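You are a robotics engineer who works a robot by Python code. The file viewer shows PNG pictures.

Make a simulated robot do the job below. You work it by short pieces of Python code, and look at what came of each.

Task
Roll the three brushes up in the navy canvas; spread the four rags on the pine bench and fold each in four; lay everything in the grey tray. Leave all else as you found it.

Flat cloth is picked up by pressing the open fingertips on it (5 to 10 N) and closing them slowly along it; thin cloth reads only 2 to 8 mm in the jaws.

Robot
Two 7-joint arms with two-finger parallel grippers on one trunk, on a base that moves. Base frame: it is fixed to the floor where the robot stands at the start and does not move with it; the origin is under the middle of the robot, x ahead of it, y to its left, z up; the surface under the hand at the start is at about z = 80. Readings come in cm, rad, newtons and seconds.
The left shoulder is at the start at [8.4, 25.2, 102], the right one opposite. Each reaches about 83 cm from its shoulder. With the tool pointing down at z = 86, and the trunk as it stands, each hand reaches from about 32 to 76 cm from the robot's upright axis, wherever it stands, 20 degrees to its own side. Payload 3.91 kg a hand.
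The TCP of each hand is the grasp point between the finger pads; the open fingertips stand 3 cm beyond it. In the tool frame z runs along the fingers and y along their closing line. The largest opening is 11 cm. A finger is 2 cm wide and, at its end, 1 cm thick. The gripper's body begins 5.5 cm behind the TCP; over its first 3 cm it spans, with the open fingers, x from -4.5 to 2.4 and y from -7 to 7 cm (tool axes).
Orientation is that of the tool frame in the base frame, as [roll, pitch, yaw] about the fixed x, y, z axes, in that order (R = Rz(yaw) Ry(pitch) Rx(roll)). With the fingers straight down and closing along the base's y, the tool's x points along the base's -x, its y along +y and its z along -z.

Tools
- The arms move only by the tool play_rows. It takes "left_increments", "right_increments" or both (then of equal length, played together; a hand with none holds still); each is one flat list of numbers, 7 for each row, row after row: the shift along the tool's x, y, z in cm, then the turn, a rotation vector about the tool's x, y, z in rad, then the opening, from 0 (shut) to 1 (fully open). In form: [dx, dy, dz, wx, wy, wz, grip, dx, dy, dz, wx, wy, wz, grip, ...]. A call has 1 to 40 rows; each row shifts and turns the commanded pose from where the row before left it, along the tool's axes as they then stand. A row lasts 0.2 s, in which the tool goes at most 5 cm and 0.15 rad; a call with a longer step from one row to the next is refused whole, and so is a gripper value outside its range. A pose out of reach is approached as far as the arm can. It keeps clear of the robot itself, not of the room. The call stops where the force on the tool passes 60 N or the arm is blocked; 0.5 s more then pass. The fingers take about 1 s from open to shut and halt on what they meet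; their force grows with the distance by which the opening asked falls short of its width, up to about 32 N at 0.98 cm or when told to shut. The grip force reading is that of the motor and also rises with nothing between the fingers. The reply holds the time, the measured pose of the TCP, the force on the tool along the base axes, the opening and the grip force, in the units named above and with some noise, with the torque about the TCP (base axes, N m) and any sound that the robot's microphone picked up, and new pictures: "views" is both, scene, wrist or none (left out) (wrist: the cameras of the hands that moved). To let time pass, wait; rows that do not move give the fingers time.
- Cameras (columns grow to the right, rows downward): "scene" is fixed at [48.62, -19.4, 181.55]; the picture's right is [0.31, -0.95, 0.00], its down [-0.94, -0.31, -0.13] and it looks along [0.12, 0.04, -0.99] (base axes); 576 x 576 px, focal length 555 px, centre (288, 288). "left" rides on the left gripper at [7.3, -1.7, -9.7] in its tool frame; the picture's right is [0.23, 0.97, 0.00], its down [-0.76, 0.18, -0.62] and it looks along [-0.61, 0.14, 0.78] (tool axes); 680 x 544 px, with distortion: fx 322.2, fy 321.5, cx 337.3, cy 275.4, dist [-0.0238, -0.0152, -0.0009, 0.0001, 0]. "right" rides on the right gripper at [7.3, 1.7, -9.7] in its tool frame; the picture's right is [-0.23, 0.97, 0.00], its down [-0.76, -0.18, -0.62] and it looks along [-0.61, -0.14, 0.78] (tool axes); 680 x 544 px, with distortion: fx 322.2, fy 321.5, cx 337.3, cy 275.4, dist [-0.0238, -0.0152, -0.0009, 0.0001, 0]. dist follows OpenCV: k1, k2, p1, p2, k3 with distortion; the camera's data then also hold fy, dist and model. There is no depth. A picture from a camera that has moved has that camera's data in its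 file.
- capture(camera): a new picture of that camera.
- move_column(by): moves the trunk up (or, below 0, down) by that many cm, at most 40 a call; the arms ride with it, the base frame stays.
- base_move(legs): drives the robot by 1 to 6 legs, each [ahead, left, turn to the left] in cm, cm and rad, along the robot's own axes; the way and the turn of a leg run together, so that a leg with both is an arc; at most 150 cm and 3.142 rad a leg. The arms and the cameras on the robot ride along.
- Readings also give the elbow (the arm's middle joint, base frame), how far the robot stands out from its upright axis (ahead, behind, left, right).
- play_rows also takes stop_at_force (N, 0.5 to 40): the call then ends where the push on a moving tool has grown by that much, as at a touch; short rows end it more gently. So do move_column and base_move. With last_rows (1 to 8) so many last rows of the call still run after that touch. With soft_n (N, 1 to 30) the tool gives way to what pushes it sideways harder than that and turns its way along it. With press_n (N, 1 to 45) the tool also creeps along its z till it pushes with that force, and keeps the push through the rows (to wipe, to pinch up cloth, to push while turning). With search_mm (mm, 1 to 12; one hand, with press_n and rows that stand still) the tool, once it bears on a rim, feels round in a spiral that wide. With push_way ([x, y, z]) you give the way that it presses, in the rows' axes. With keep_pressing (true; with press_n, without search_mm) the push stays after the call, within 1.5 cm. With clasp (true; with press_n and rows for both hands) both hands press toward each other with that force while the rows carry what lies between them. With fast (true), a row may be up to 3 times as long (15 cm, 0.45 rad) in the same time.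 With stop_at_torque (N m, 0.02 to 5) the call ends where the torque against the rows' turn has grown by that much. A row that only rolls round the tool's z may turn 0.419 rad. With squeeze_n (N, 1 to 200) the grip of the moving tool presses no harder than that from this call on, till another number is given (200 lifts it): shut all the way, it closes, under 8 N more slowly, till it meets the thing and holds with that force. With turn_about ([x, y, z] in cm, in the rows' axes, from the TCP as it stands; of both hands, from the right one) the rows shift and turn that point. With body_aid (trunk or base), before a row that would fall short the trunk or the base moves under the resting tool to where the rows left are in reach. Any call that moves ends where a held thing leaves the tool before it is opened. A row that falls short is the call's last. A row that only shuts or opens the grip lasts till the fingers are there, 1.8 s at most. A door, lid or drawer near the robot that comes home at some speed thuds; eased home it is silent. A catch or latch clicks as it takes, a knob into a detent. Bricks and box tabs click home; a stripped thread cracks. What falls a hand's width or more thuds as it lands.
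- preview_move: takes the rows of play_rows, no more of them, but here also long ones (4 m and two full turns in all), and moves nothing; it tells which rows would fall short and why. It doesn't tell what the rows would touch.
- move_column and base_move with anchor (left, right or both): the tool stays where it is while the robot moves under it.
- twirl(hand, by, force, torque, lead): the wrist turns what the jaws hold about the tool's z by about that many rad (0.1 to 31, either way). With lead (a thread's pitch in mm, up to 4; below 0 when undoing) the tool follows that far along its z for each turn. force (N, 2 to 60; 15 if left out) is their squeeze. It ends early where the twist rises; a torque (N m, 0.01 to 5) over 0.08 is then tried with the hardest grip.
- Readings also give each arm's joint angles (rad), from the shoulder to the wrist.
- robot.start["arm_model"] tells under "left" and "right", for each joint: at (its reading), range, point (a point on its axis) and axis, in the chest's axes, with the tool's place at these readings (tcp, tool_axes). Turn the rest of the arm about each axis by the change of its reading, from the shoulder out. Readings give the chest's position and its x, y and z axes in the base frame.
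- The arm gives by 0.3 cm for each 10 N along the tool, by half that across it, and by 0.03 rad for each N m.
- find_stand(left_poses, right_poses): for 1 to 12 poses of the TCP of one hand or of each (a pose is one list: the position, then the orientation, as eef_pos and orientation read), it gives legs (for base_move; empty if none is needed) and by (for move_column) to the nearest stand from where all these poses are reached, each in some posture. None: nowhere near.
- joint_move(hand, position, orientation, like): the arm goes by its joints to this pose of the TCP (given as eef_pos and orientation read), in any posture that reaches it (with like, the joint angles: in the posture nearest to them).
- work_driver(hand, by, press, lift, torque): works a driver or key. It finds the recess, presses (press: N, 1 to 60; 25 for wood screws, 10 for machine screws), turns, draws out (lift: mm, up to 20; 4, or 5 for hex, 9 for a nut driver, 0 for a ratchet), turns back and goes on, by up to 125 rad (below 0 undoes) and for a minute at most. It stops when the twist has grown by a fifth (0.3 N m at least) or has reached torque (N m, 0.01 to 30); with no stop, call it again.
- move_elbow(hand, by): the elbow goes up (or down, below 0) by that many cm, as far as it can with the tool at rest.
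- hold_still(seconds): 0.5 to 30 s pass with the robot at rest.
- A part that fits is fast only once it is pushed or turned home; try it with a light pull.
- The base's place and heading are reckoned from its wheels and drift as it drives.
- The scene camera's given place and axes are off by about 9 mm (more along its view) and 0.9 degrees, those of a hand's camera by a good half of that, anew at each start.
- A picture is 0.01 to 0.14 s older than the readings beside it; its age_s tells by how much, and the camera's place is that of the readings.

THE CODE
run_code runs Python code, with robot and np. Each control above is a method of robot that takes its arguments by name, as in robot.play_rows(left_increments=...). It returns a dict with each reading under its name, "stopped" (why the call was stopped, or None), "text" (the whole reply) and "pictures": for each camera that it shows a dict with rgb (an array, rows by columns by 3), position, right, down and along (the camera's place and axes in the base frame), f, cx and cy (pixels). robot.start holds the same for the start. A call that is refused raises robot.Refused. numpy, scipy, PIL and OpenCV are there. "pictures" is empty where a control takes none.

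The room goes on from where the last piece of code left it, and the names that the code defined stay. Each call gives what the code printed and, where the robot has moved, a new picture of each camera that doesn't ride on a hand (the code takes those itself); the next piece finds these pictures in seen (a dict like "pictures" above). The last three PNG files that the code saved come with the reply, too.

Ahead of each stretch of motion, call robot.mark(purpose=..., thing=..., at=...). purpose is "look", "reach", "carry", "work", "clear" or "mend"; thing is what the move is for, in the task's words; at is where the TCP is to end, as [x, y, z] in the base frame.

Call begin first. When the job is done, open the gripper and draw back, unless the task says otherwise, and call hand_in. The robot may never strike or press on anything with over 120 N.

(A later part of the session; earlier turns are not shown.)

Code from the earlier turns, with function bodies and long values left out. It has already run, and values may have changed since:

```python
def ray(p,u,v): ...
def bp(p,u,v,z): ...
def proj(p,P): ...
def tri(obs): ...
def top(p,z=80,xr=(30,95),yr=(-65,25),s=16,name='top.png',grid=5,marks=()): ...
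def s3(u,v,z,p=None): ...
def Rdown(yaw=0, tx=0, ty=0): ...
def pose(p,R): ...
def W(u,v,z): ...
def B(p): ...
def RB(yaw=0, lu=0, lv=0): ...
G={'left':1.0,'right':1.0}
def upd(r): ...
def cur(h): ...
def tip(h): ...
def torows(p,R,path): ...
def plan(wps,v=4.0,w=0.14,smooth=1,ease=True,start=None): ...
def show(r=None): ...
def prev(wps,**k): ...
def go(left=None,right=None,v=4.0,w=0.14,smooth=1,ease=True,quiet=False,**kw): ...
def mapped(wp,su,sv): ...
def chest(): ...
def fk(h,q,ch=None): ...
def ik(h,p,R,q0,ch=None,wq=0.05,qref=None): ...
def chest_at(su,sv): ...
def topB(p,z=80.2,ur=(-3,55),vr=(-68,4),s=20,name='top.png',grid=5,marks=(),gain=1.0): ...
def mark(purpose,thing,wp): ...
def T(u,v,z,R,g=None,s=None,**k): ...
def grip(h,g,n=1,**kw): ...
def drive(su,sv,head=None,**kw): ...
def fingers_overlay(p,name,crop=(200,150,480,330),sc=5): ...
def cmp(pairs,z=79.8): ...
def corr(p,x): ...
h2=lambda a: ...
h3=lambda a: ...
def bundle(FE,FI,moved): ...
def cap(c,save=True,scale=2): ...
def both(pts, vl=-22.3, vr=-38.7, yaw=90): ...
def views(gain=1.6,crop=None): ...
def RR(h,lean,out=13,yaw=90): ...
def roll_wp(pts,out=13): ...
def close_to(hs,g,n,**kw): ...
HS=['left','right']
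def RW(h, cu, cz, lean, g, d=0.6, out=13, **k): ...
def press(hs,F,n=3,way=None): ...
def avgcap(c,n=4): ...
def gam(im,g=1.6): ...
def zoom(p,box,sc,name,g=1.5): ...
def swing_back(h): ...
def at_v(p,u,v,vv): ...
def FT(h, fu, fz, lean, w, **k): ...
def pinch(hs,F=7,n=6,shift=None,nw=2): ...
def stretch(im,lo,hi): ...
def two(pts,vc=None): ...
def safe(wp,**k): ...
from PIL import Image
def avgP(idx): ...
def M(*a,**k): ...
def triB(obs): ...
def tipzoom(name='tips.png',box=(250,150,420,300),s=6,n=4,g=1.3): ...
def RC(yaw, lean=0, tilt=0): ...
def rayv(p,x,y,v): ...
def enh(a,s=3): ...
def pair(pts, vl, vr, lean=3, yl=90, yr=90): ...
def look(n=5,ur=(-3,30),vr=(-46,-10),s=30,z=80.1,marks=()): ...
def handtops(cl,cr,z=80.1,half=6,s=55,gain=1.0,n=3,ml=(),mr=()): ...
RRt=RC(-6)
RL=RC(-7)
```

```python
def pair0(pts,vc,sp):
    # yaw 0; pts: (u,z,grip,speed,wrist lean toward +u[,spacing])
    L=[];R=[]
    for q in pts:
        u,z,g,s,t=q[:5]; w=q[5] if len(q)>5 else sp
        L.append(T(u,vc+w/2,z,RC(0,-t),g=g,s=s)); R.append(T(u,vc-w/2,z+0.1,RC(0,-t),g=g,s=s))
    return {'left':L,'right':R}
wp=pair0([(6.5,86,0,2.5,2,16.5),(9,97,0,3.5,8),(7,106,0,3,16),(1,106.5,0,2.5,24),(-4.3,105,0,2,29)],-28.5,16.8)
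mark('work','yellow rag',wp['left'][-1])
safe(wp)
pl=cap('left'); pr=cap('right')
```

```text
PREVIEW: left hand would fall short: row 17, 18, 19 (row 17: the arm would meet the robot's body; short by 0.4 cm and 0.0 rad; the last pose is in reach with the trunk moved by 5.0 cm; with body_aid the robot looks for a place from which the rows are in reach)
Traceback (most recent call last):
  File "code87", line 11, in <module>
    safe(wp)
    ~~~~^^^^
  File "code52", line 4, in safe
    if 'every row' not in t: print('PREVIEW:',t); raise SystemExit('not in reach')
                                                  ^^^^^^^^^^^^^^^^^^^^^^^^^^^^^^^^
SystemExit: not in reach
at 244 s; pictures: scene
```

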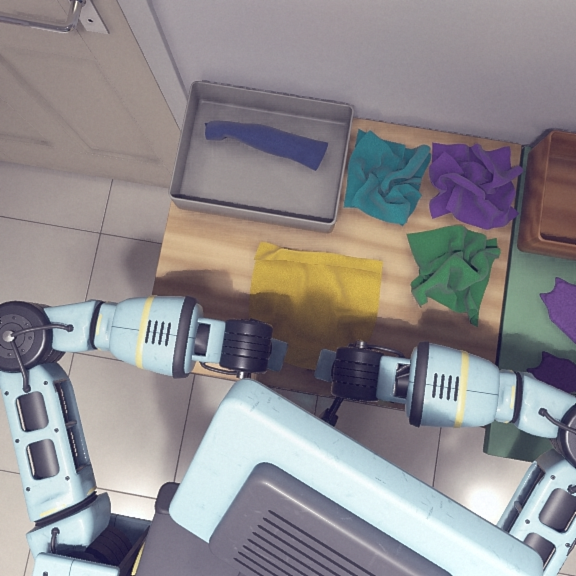

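```python
for zt,t in ((105,33),(104,29),(104,34),(103.5,30),(105,38)):
    wp=pair0([(6.5,86,0,2.5,2,16.5),(9,97,0,3.5,10),(7,105.5,0,3,20),(1,105.5,0,2.5,t-3),(-4,zt,0,2,t),(-4,96,0,2,t-3)],-28.5,16.8)
    print(zt,t,prev(wp)[:200])
```

```text
105 33 every row is in reach
104 29 every row is in reach
104 34 every row is in reach
103.5 30 every row is in reach
105 38 every row is in reach
at 244 s; pictures: scene
```

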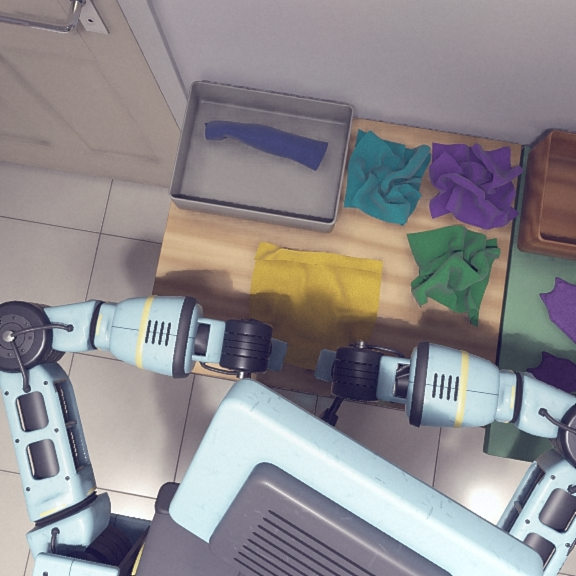

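```python
wp=pair0([(6.5,86,0,2.5,2,16.5),(9,97,0,3.5,10),(7,105.5,0,3,20),(1,105.5,0,2.5,29),(-4,104.7,0,2,33)],-28.5,16.8)
mark('work','yellow rag',wp['left'][-1])
safe(wp)
views();
```

```text
L tip [ -4.04 -20.14 104.44] F [-0.7, 0.4, 0.0] w 0.22 gf 31.8 q [ 2.58  0.47 -1.41  1.78 -0.54  1.88 -1.59] elb [  0.   8. 114.]
R tip [ -3.99 -36.89 104.65] F [0.4, -0.3, -0.3] w 0.25 gf 15.7 q [ 2.62  0.43 -1.45  1.75  2.62 -1.84  1.55] elb [  0. -66. 115.]
t 247.7 stopped None
  > left joints allow a turn about the tool's z of: [1.571, -4.887]
  > right joints allow a turn about the tool's z of: [1.745, -4.712]
at 248 s; pictures: scene, hands.png
```

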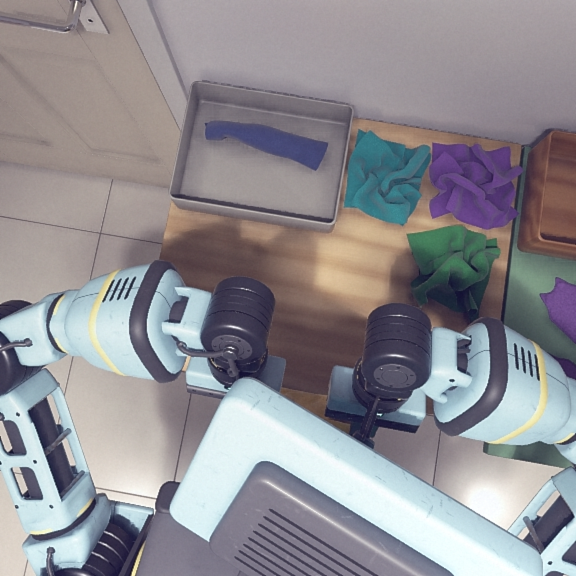

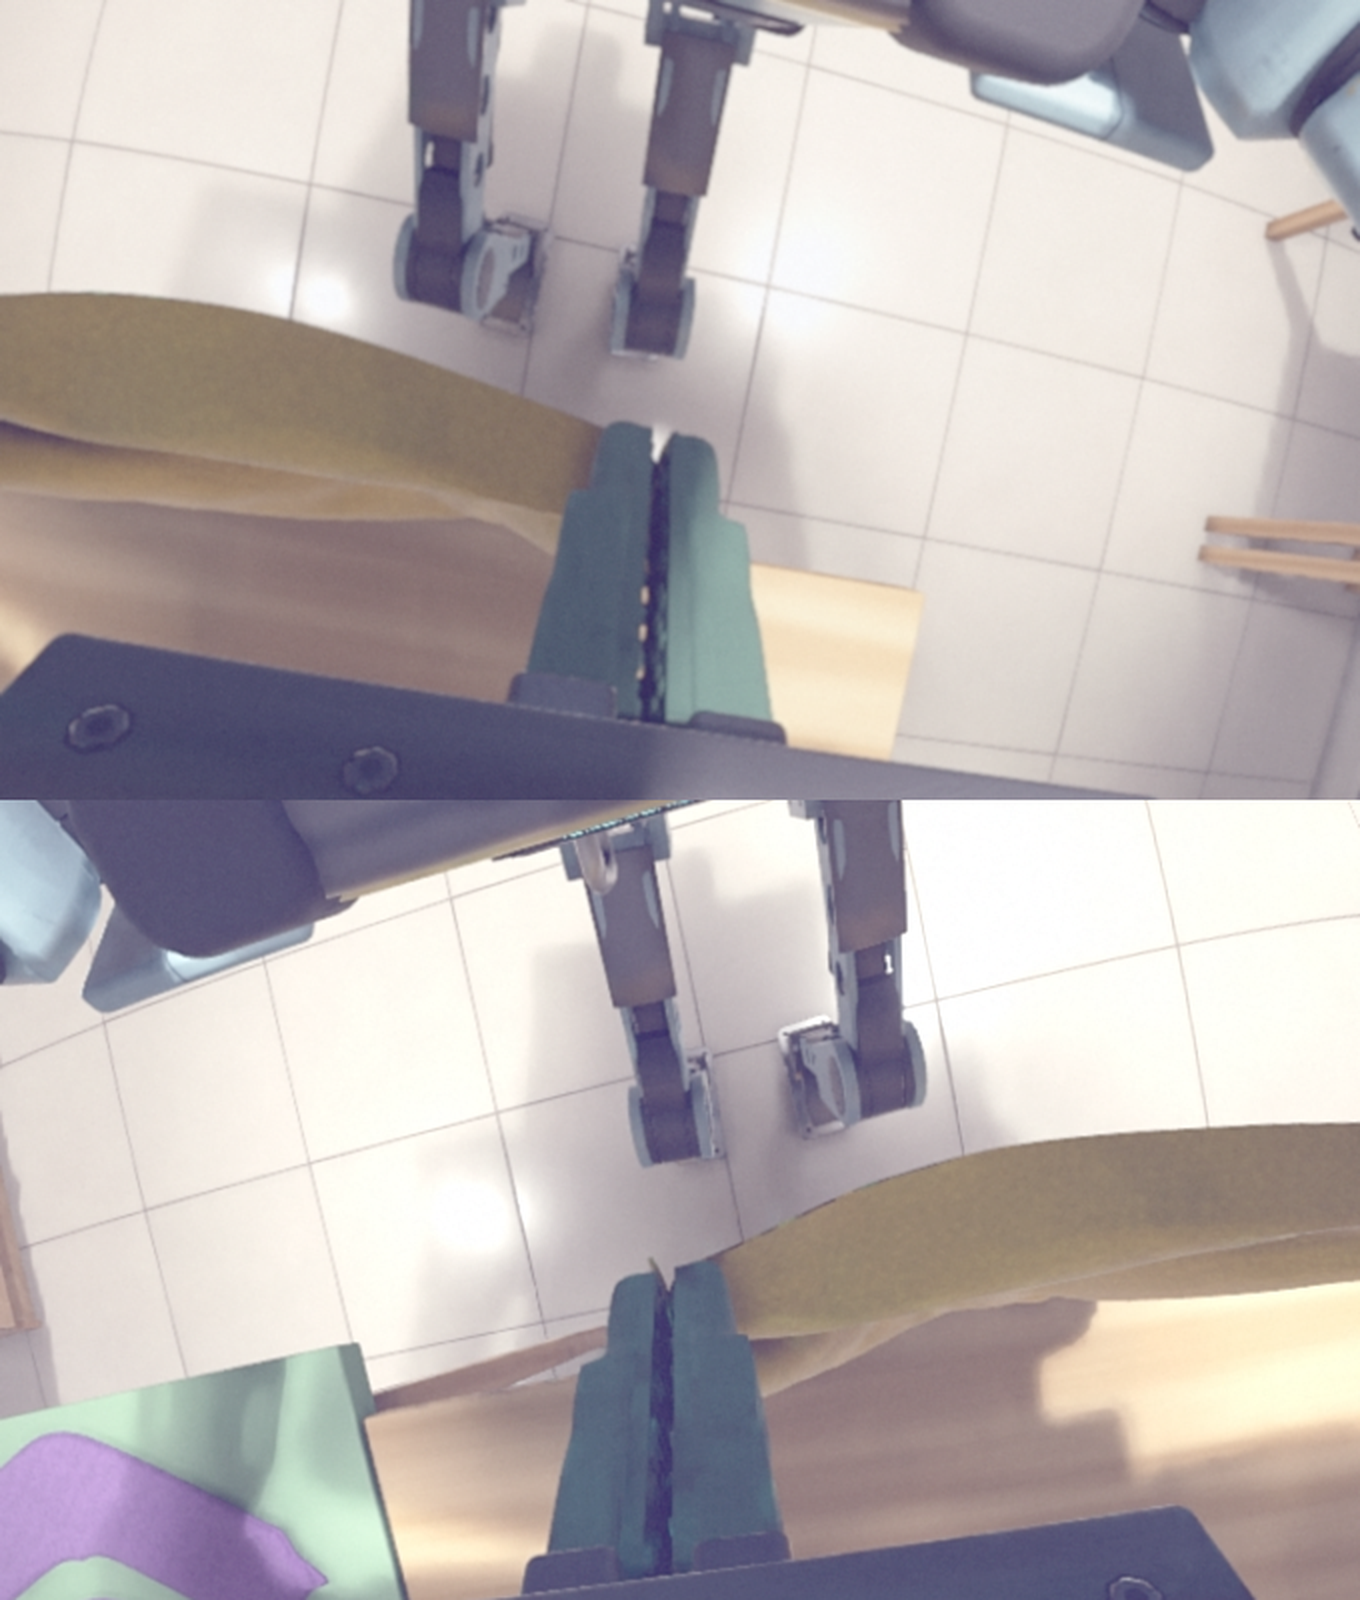

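```python
pl=avgcap('left',4); pr=avgcap('right',4)
for z in (103,98,90,81): print(z,B(bp(pr,550,249,z)),B(bp(pr,550,164,z)),B(bp(pr,550,224,z)),'|',B(bp(pl,150,259,z)),B(bp(pl,150,161,z)),B(bp(pl,275,277,z)))
a=enh(pl['rgb'][130:320,0:340],4); b=enh(pr['rgb'][130:320,340:680],4)
Image.fromarray(np.vstack([np.array(a),np.array(b)])).save('z.png')
```

```text
103 [ -2.09 -27.19 103.  ] [ -5.97 -26.66 103.  ] [ -3.25 -27.04 103.  ] | [ -1.26 -27.77 103.  ] [ -5.61 -28.39 103.  ] [ -1.46 -22.06 103.  ]
98 [ -1.53 -24.83  98.  ] [ -6.6  -24.13  98.  ] [ -3.04 -24.63  98.  ] | [ -0.61 -29.86  98.  ] [ -6.36 -30.69  98.  ] [ -0.86 -22.31  98.  ]
90 [ -0.62 -21.05  90.  ] [ -7.6  -20.09  90.  ] [ -2.71 -20.78  90.  ] | [  0.43 -33.21  90.  ] [ -7.55 -34.36  90.  ] [  0.08 -22.72  90.  ]
81 [  0.4 -16.8  81. ] [ -8.74 -15.54  81.  ] [ -2.33 -16.44  81.  ] | [  1.6  -36.98  81.  ] [ -8.9  -38.48  81.  ] [  1.14 -23.17  81.  ]
at 251 s; pictures: z.png
```

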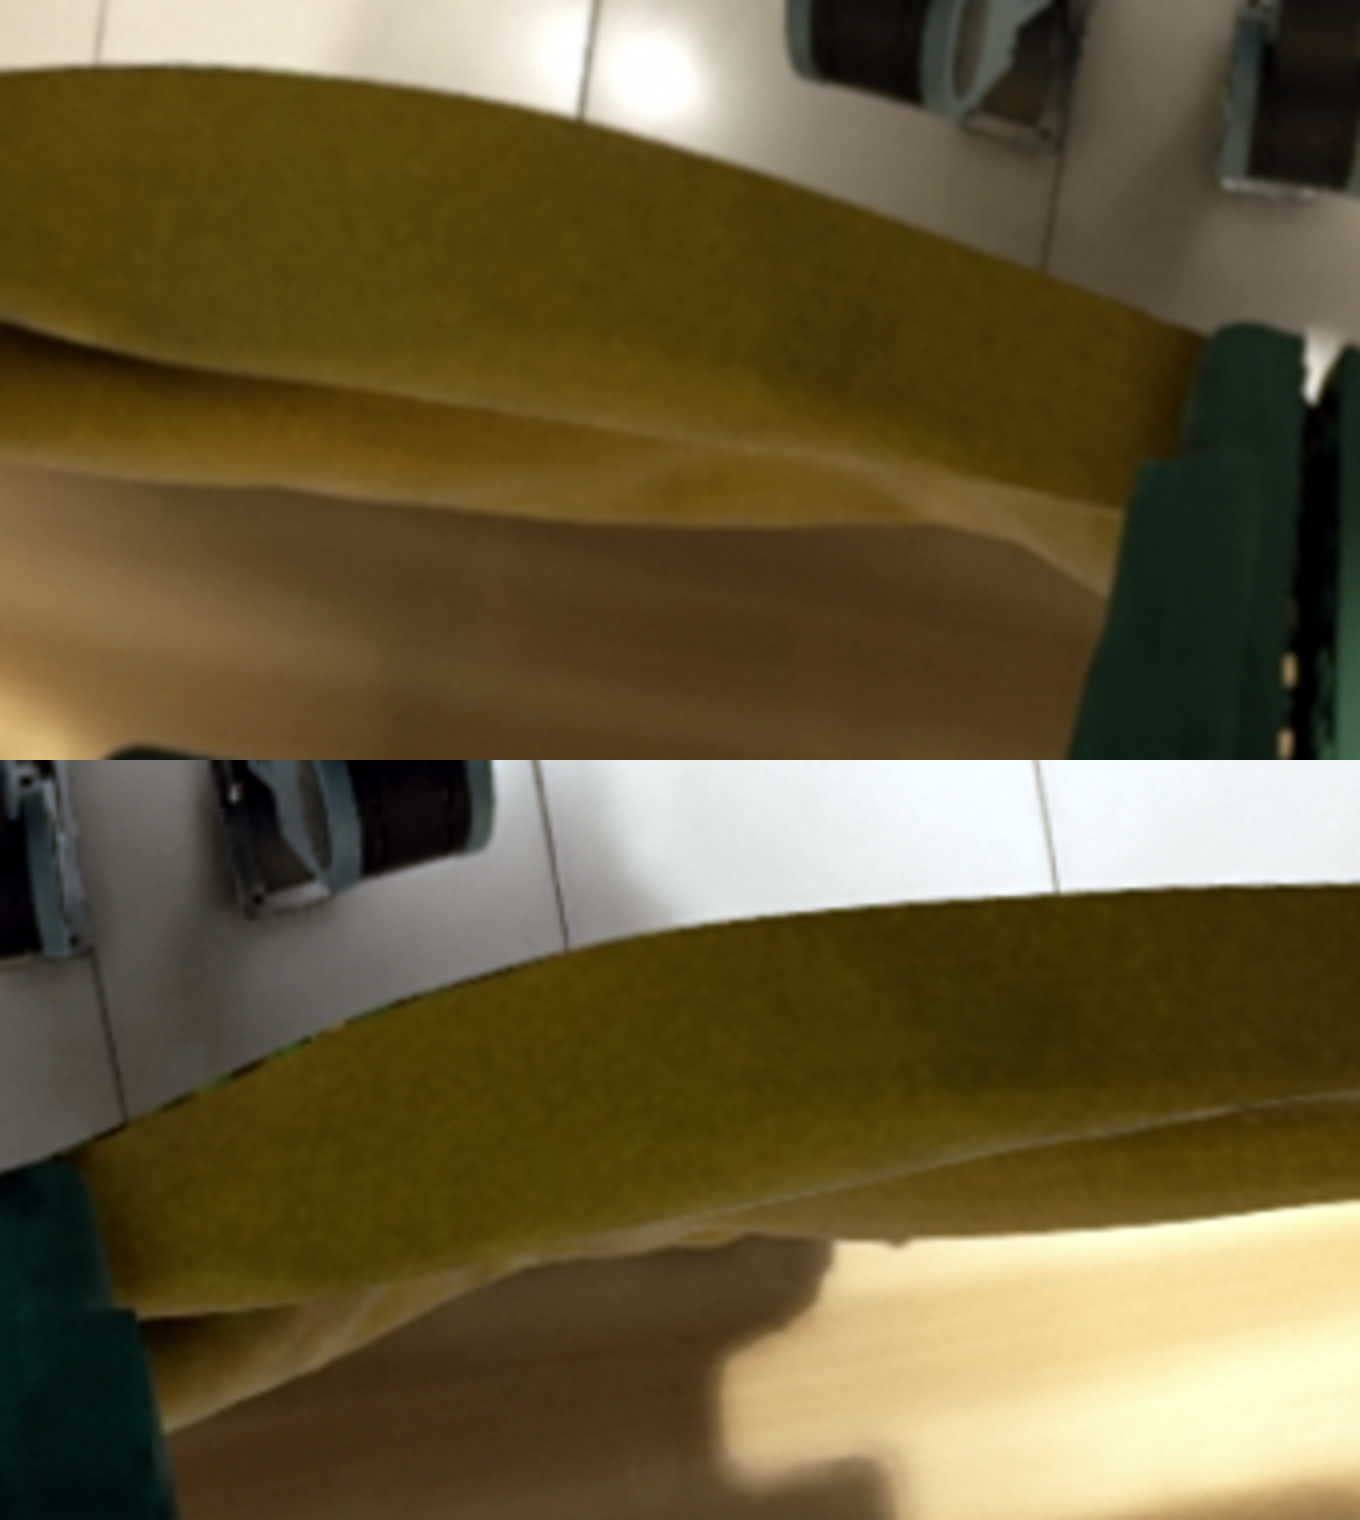

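```python
wp=pair0([(-4,96,0,2.5,28),(0.5,90.5,0,3,20),(9,85,0,3,10),(18,82.3,0,2.5,3),(23,81.4,0,2,0),(25.2,80.9,0,1.2,0)],-28.5,17.9)
mark('work','yellow rag',wp['left'][-1])
safe(wp)
views(); ps=look()
```

```text
L tip [ 25.14 -19.76  80.89] F [0.5, -7.1, -0.3] w 0.22 gf 31.9 q [ 2.27  0.31 -1.68  1.25 -1.46  1.51 -2.22] elb [  4.   3. 104.]
R tip [ 25.1  -37.22  80.88] F [-1.2, 7.6, 0.2] w 0.25 gf 16.2 q [ 2.3   0.26 -1.74  1.22  1.73 -1.48  0.94] elb [  5. -60. 105.]
t 255.5 stopped None
  > left joints allow a turn about the tool's z of: [0.698, -5.236]
  > right joints allow a turn about the tool's z of: [2.094, -3.84]
at 256 s; pictures: scene, hands.png, top.png
```

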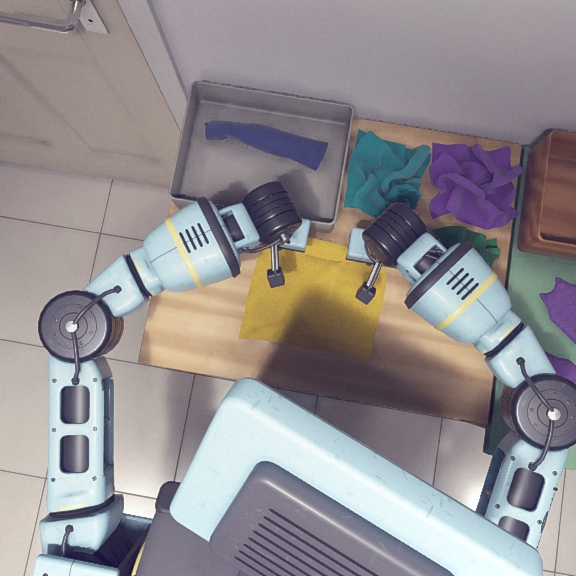

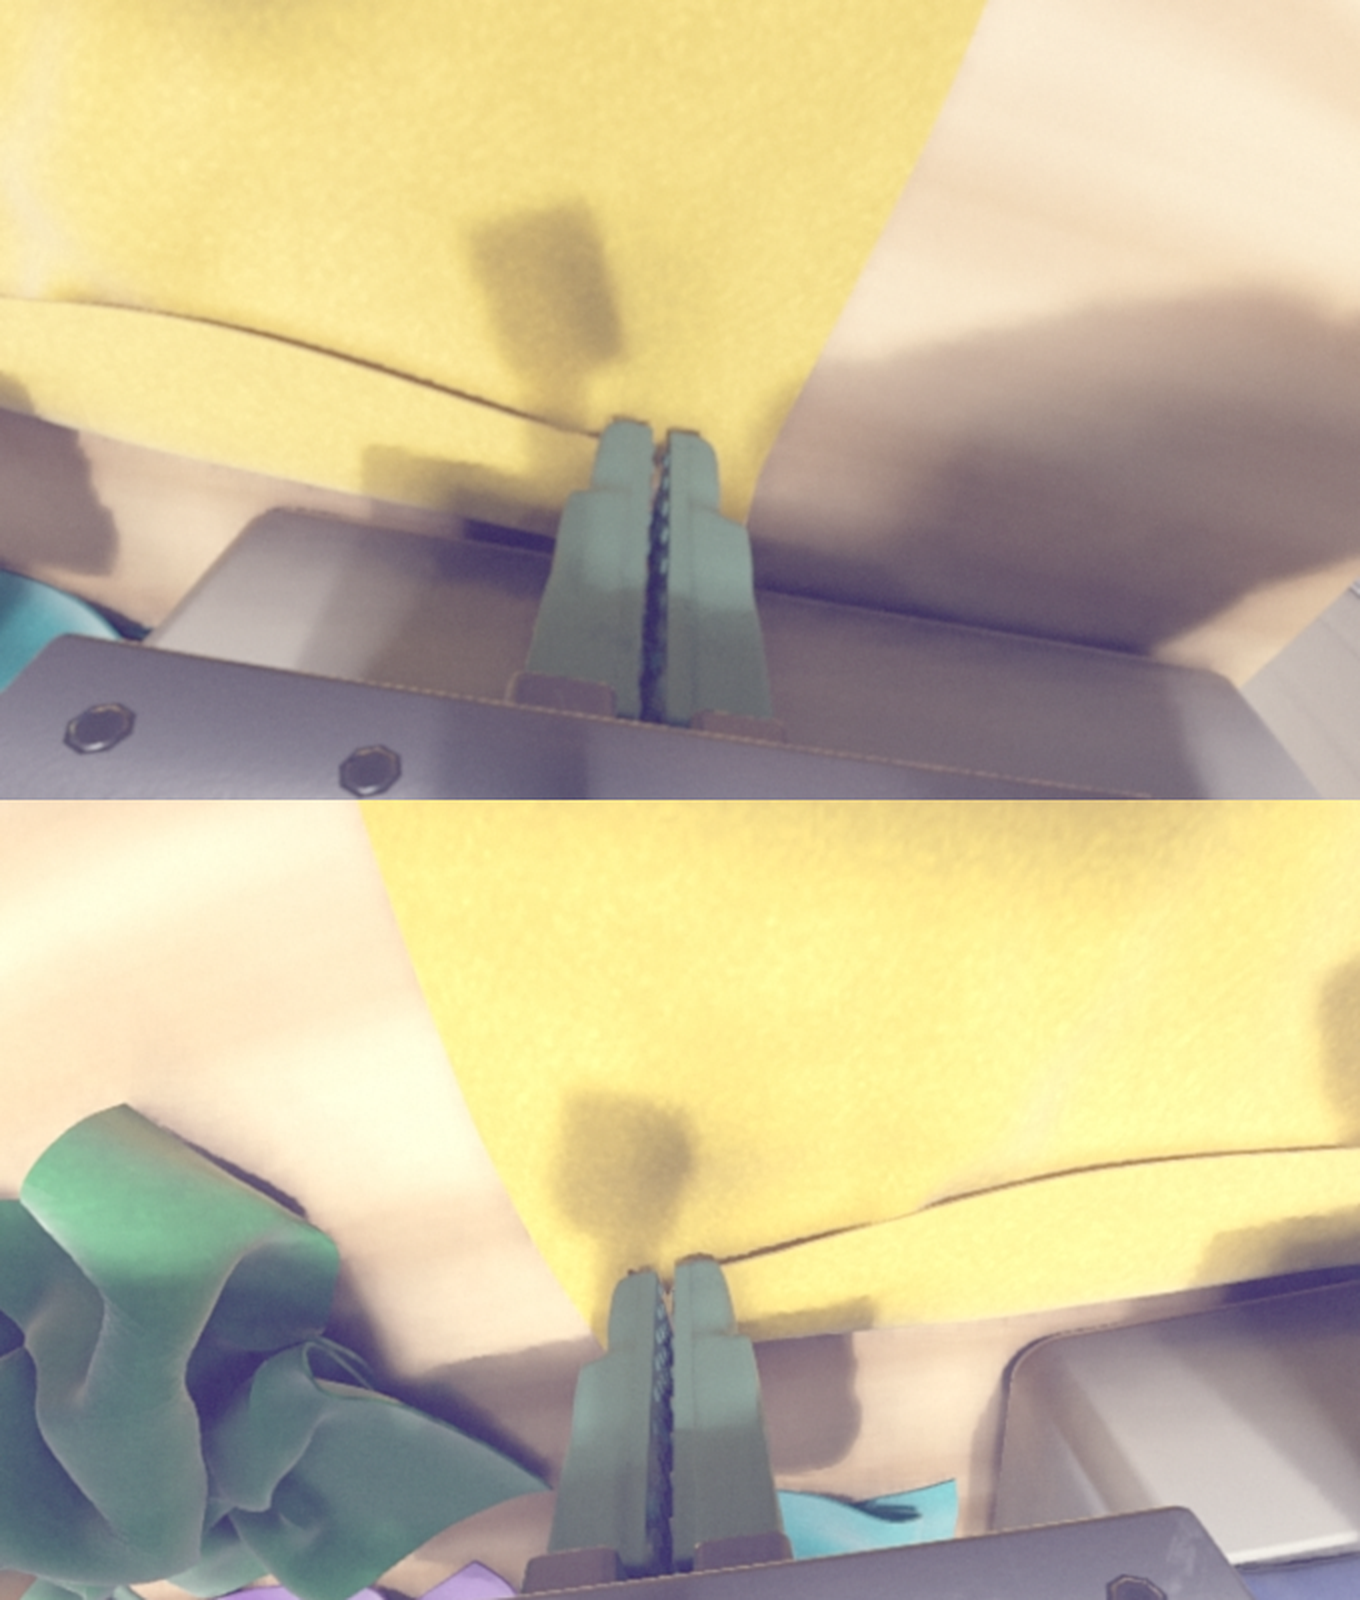

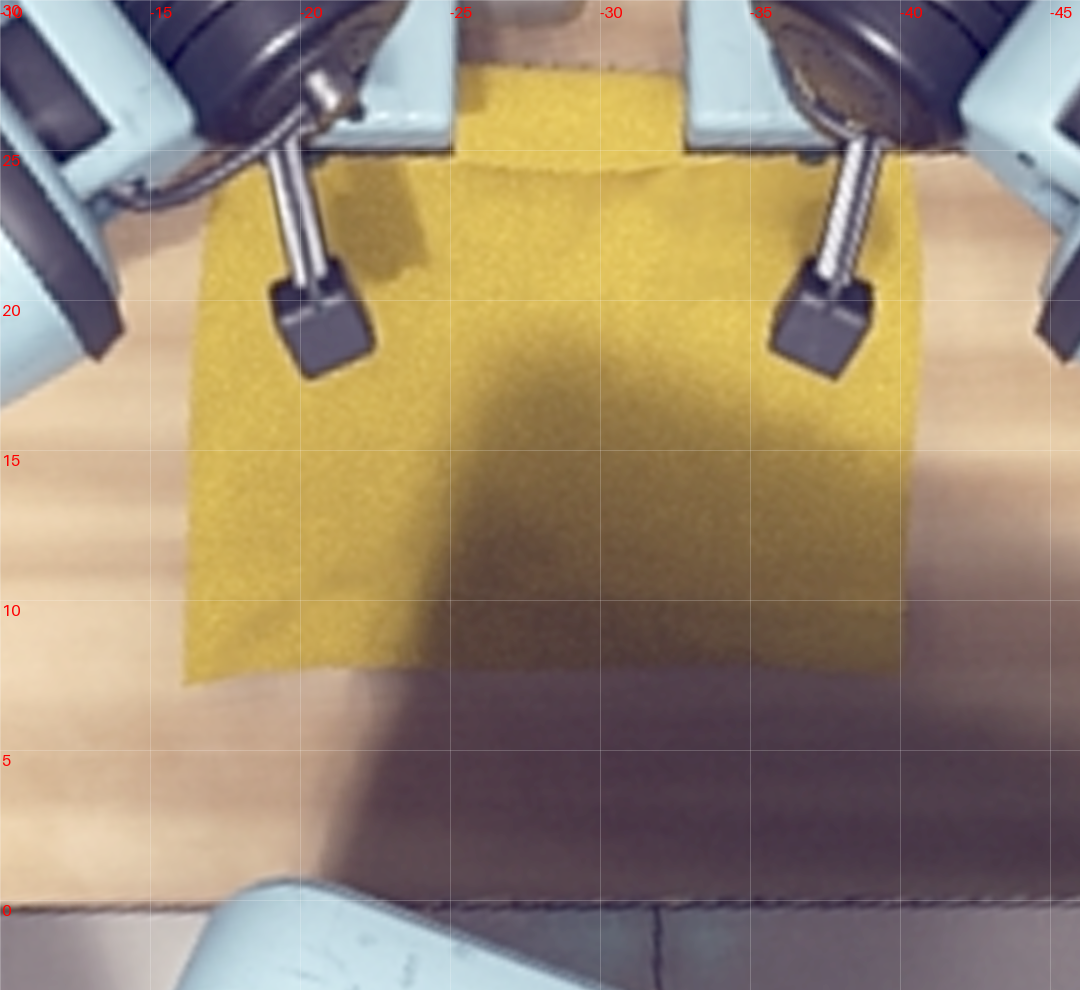

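```python
wp=pair0([(23.5,87,0,3,0),(22,97,0,3.5,0),(24.5,105,0,2.5,0),(27.2,106.3,0,1.5,0),(26,103.8,0,1.5,0),(22,100,0,2.5,0),(13.5,92,0,3,0),(6,85,0,2.5,0),(2.8,81.9,0,1.8,0),(1.4,80.7,0,1,0)],-28.5,17.1)
mark('mend','yellow rag',wp['left'][-1])
safe(wp)
views(); ps=look()
```

```text
L tip [  1.68 -19.79  80.78] F [-0.3, -3.8, 0.2] w 0.22 gf 32.0 q [ 2.35  0.56 -1.71  2.23 -1.49  1.45 -1.49] elb [  1.  11. 106.]
R tip [  1.63 -37.19  80.87] F [-0.6, 4.1, -0.1] w 0.25 gf 16.2 q [ 2.42  0.48 -1.77  2.2   1.7  -1.38  1.69] elb [  2. -67. 108.]
t 262.6 stopped None
  > left joints allow a turn about the tool's z of: [1.396, -4.538]
  > right joints allow a turn about the tool's z of: [1.396, -4.712]
at 263 s; pictures: scene, hands.png, top.png
```

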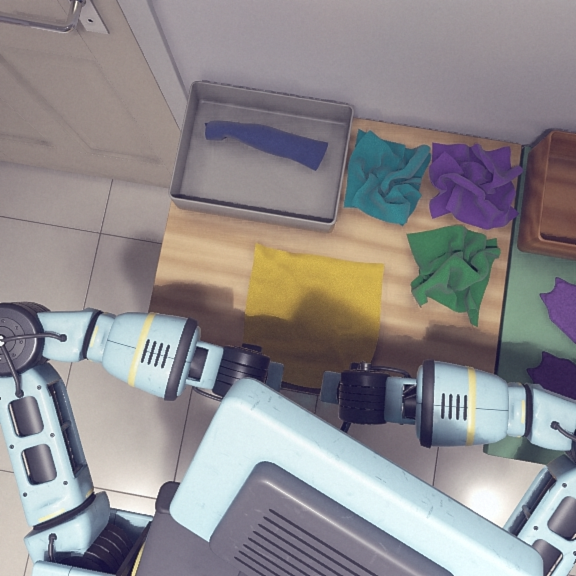

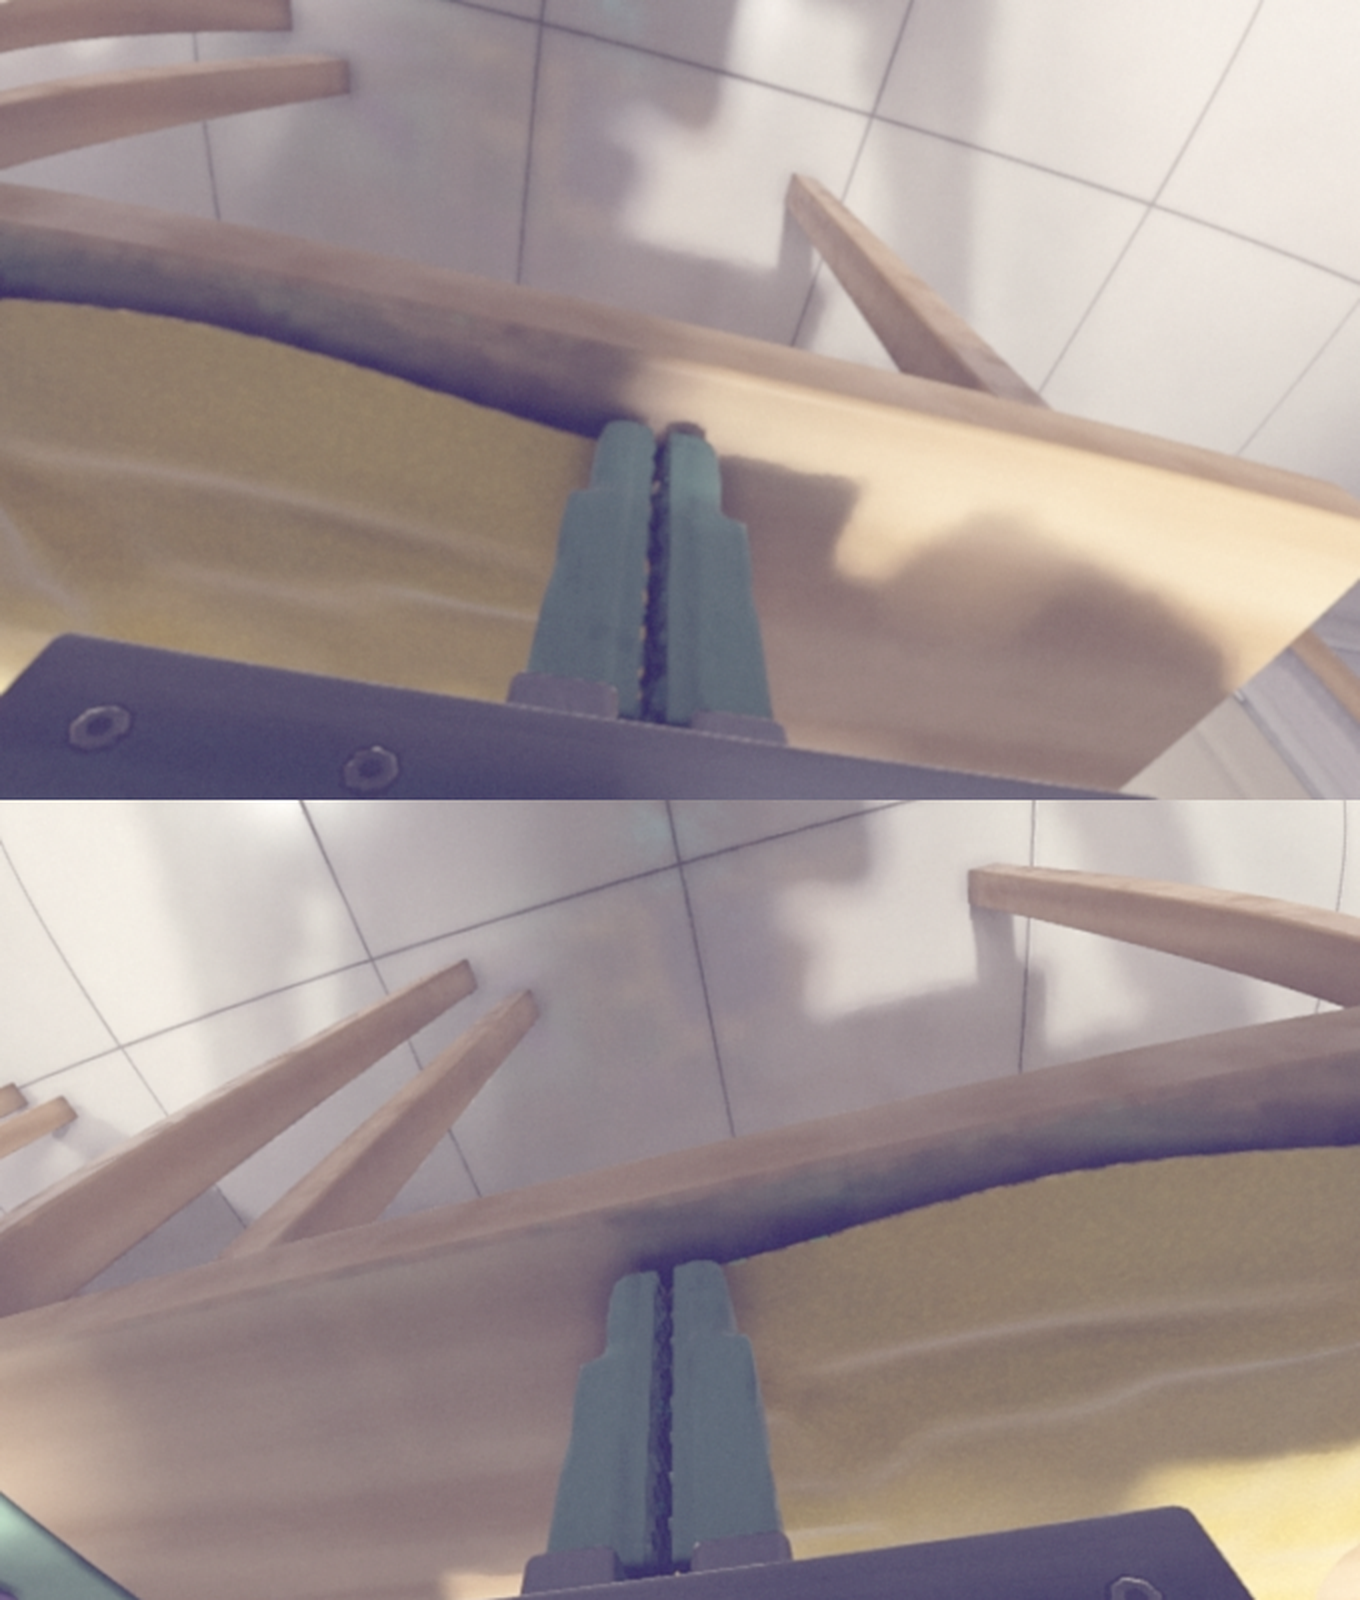

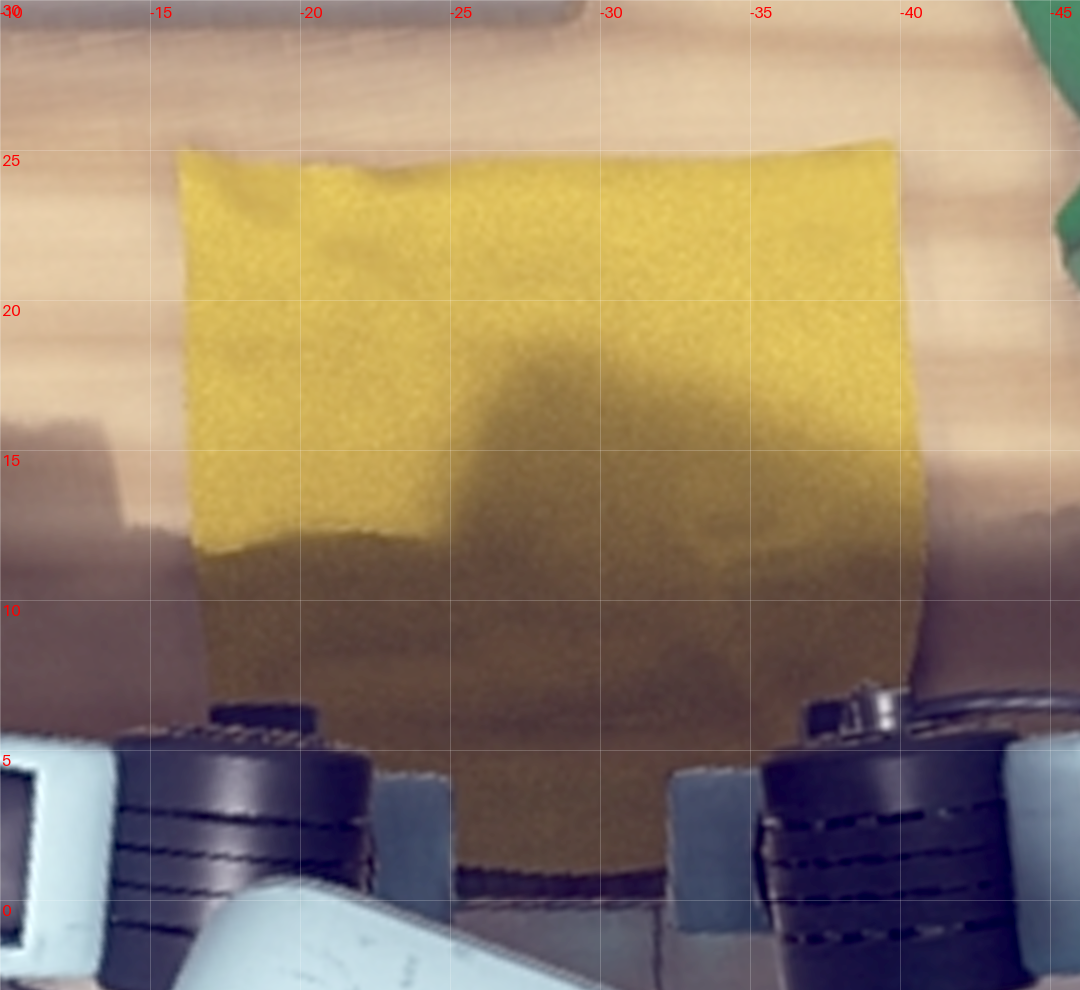

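```python
def unpinch(hs,g=0.33,F=3,n=5,shift=None,nw=2):
    a={}
    for h in hs:
        rows=[0,0,0,0,0,0,0.]*nw; d=np.zeros(3) if not shift or h not in shift else cur(h)[1].inv().apply(W(*shift[h],0)-W(0,0,0))/n
        for k in range(1,n+1): rows+=[float(d[0]),float(d[1]),0,0,0,0,float(g*k/n)]
        a[h+'_increments']=rows
    r=upd(robot.play_rows(**a,press_n=F)); show(r)
    for h in hs: G[h]=g
    return r
mark('clear','yellow rag',T(6,-18.3,86,RC(0)))
wp=pair0([(1.7,80.25,0,1,0)],-28.5,17.0); go(**wp,smooth=0,quiet=True)
unpinch(HS,shift={'left':(0,1.7),'right':(0,-1.7)},nw=1)
wp=pair0([(2,83,0.33,2,0),(6,86.5,0.31,3,0)],-28.5,20.2); safe(wp)
views(); ps=look()
```

```text
L tip [  1.52 -18.16  80.  ] F [-0.4, -0.1, 0.6] w 3.64 gf 0.6 q [ 2.34  0.61 -1.72  2.26 -1.51  1.45 -1.51] elb [  1.  12. 106.]
R tip [  1.57 -38.73  80.1 ] F [-0.2, 1.4, 3.2] w 3.69 gf 0.9 q [ 2.41  0.54 -1.78  2.23  1.67 -1.37  1.67] elb [  2. -69. 108.]
t 264.9 stopped None
  > left joints allow a turn about the tool's z of: [1.396, -4.538]
  > right joints allow a turn about the tool's z of: [1.396, -4.538]
L tip [  6.03 -18.43  86.52] F [-0.3, 0.3, 0.1] w 3.34 gf 0.0 q [ 2.44  0.59 -1.63  2.08 -1.35  1.54 -1.67] elb [  0.  12. 109.]
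R tip [  6.04 -38.63  86.49] F [-0.1, 0.0, -0.3] w 3.37 gf 0.1 q [ 2.48  0.53 -1.68  2.05  1.83 -1.5   1.49] elb [  1. -69. 110.]
t 266.6 stopped None
  > left joints allow a turn about the tool's z of: [1.222, -4.887]
  > right joints allow a turn about the tool's z of: [1.571, -4.538]
at 267 s; pictures: scene, hands.png, top.png
```

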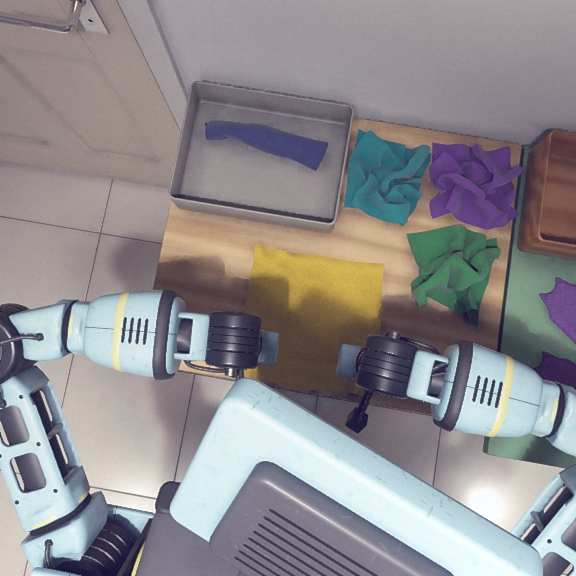

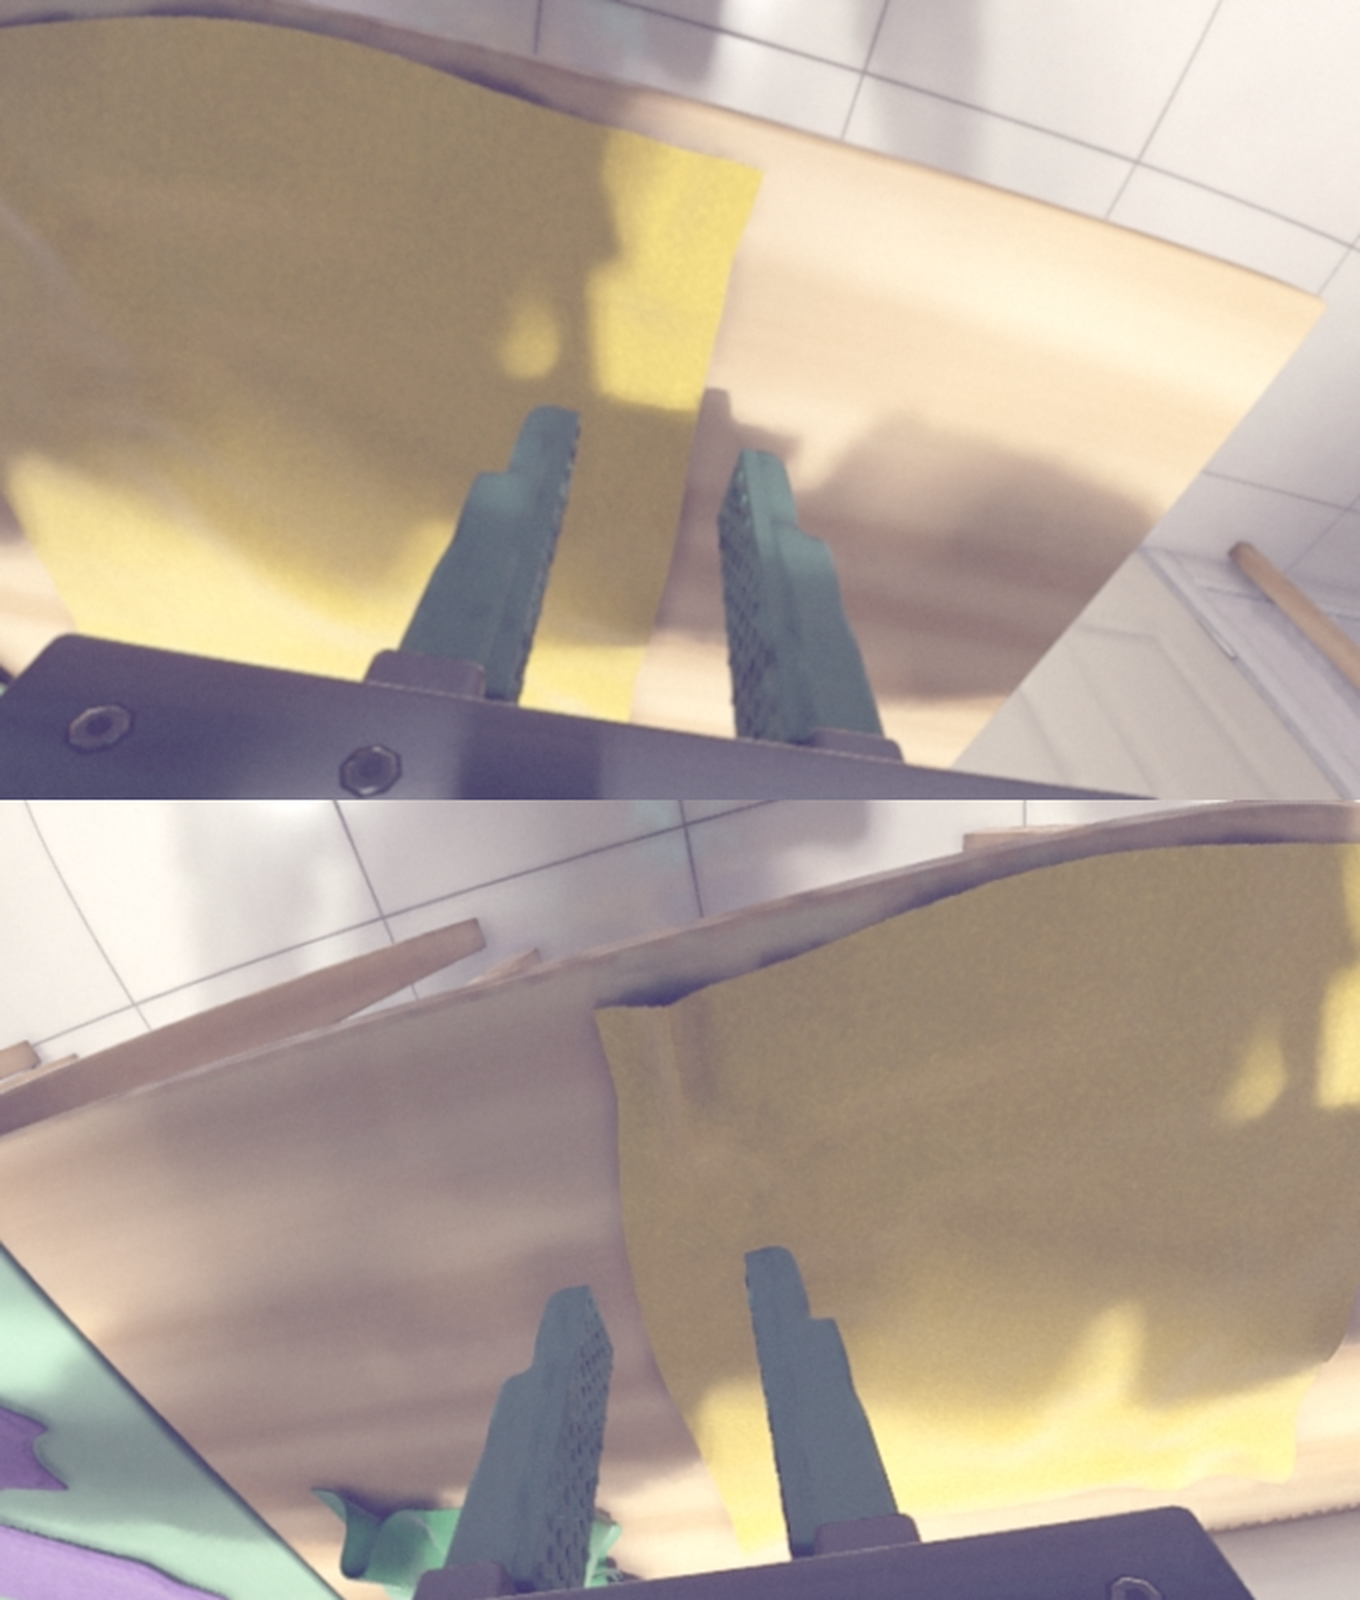

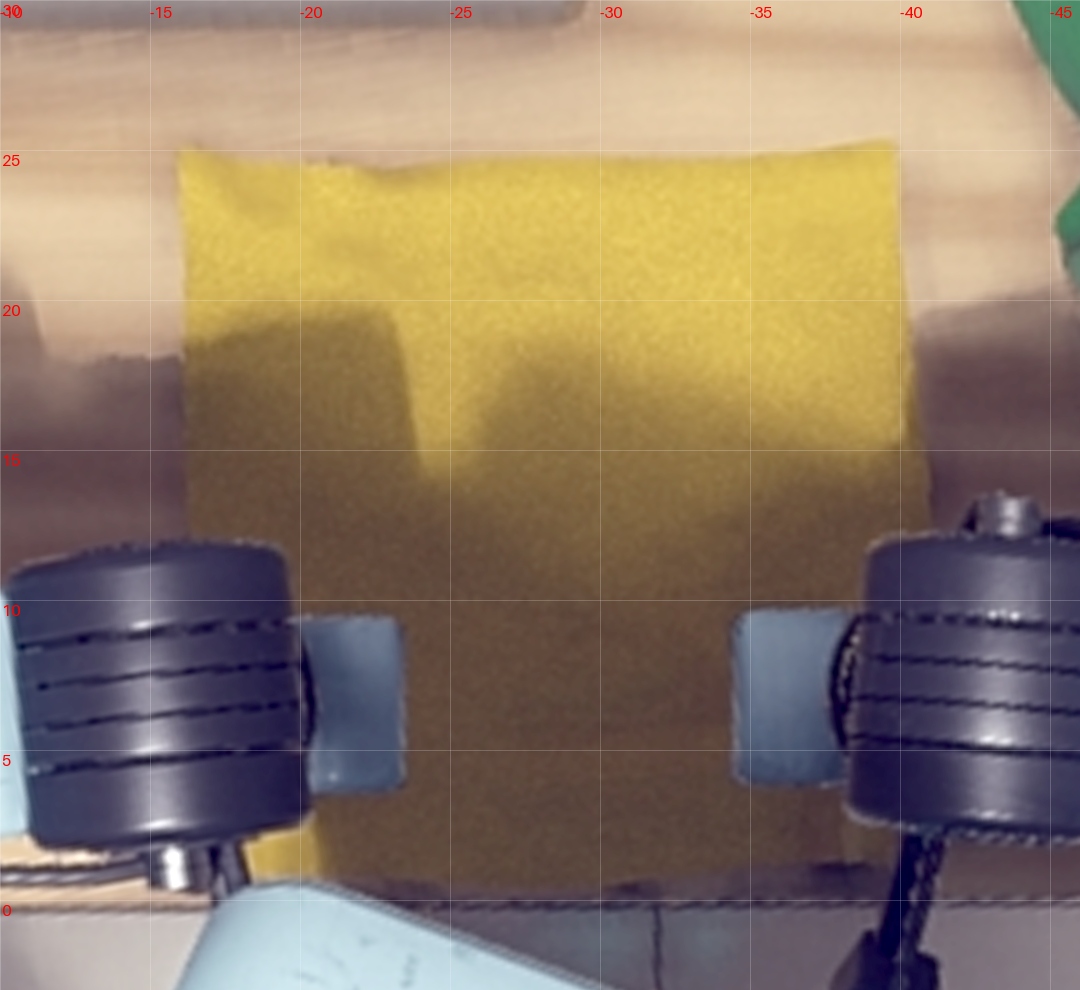

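```python
pl=avgcap('left',2); pr=avgcap('right',2)
print(B(bp(pl,381.5,86,80.1)),B(bp(pr,298,104,80.1)),B(bp(pl,300,61,80.1)),B(bp(pr,380,85,80.1)))
mark('reach','yellow rag',T(24.7,-18.3,80.3,RC(0)))
safe({'left':[T(16,-18.3,87,RC(0),g=0.31),T(24.5,-18.3,84,RC(0),g=0.31)],'right':[T(16,-37.8,87,RC(0),g=0.31),T(24.8,-37.5,84,RC(0),g=0.31)]})
pl,pr=handtops((23,-19),(23,-37),gain=1.0)
```

```text
[  0.83 -16.92  80.1 ] [  0.78 -39.59  80.1 ] [  0.71 -21.1   80.1 ] [  0.86 -35.29  80.1 ]
L tip [ 24.46 -18.32  83.92] F [-0.7, 0.5, -0.1] w 3.34 gf 0.1 q [ 2.32  0.36 -1.67  1.3  -1.43  1.56 -2.21] elb [  4.   5. 106.]
R tip [ 24.79 -37.46  83.96] F [-0.1, 0.0, -0.3] w 3.37 gf 0.1 q [ 2.35  0.27 -1.72  1.23  1.76 -1.53  0.95] elb [  5. -61. 107.]
t 268.5 stopped None
  > left joints allow a turn about the tool's z of: [0.698, -5.236]
  > right joints allow a turn about the tool's z of: [2.094, -3.84]
at 269 s; pictures: scene, ht.png
```

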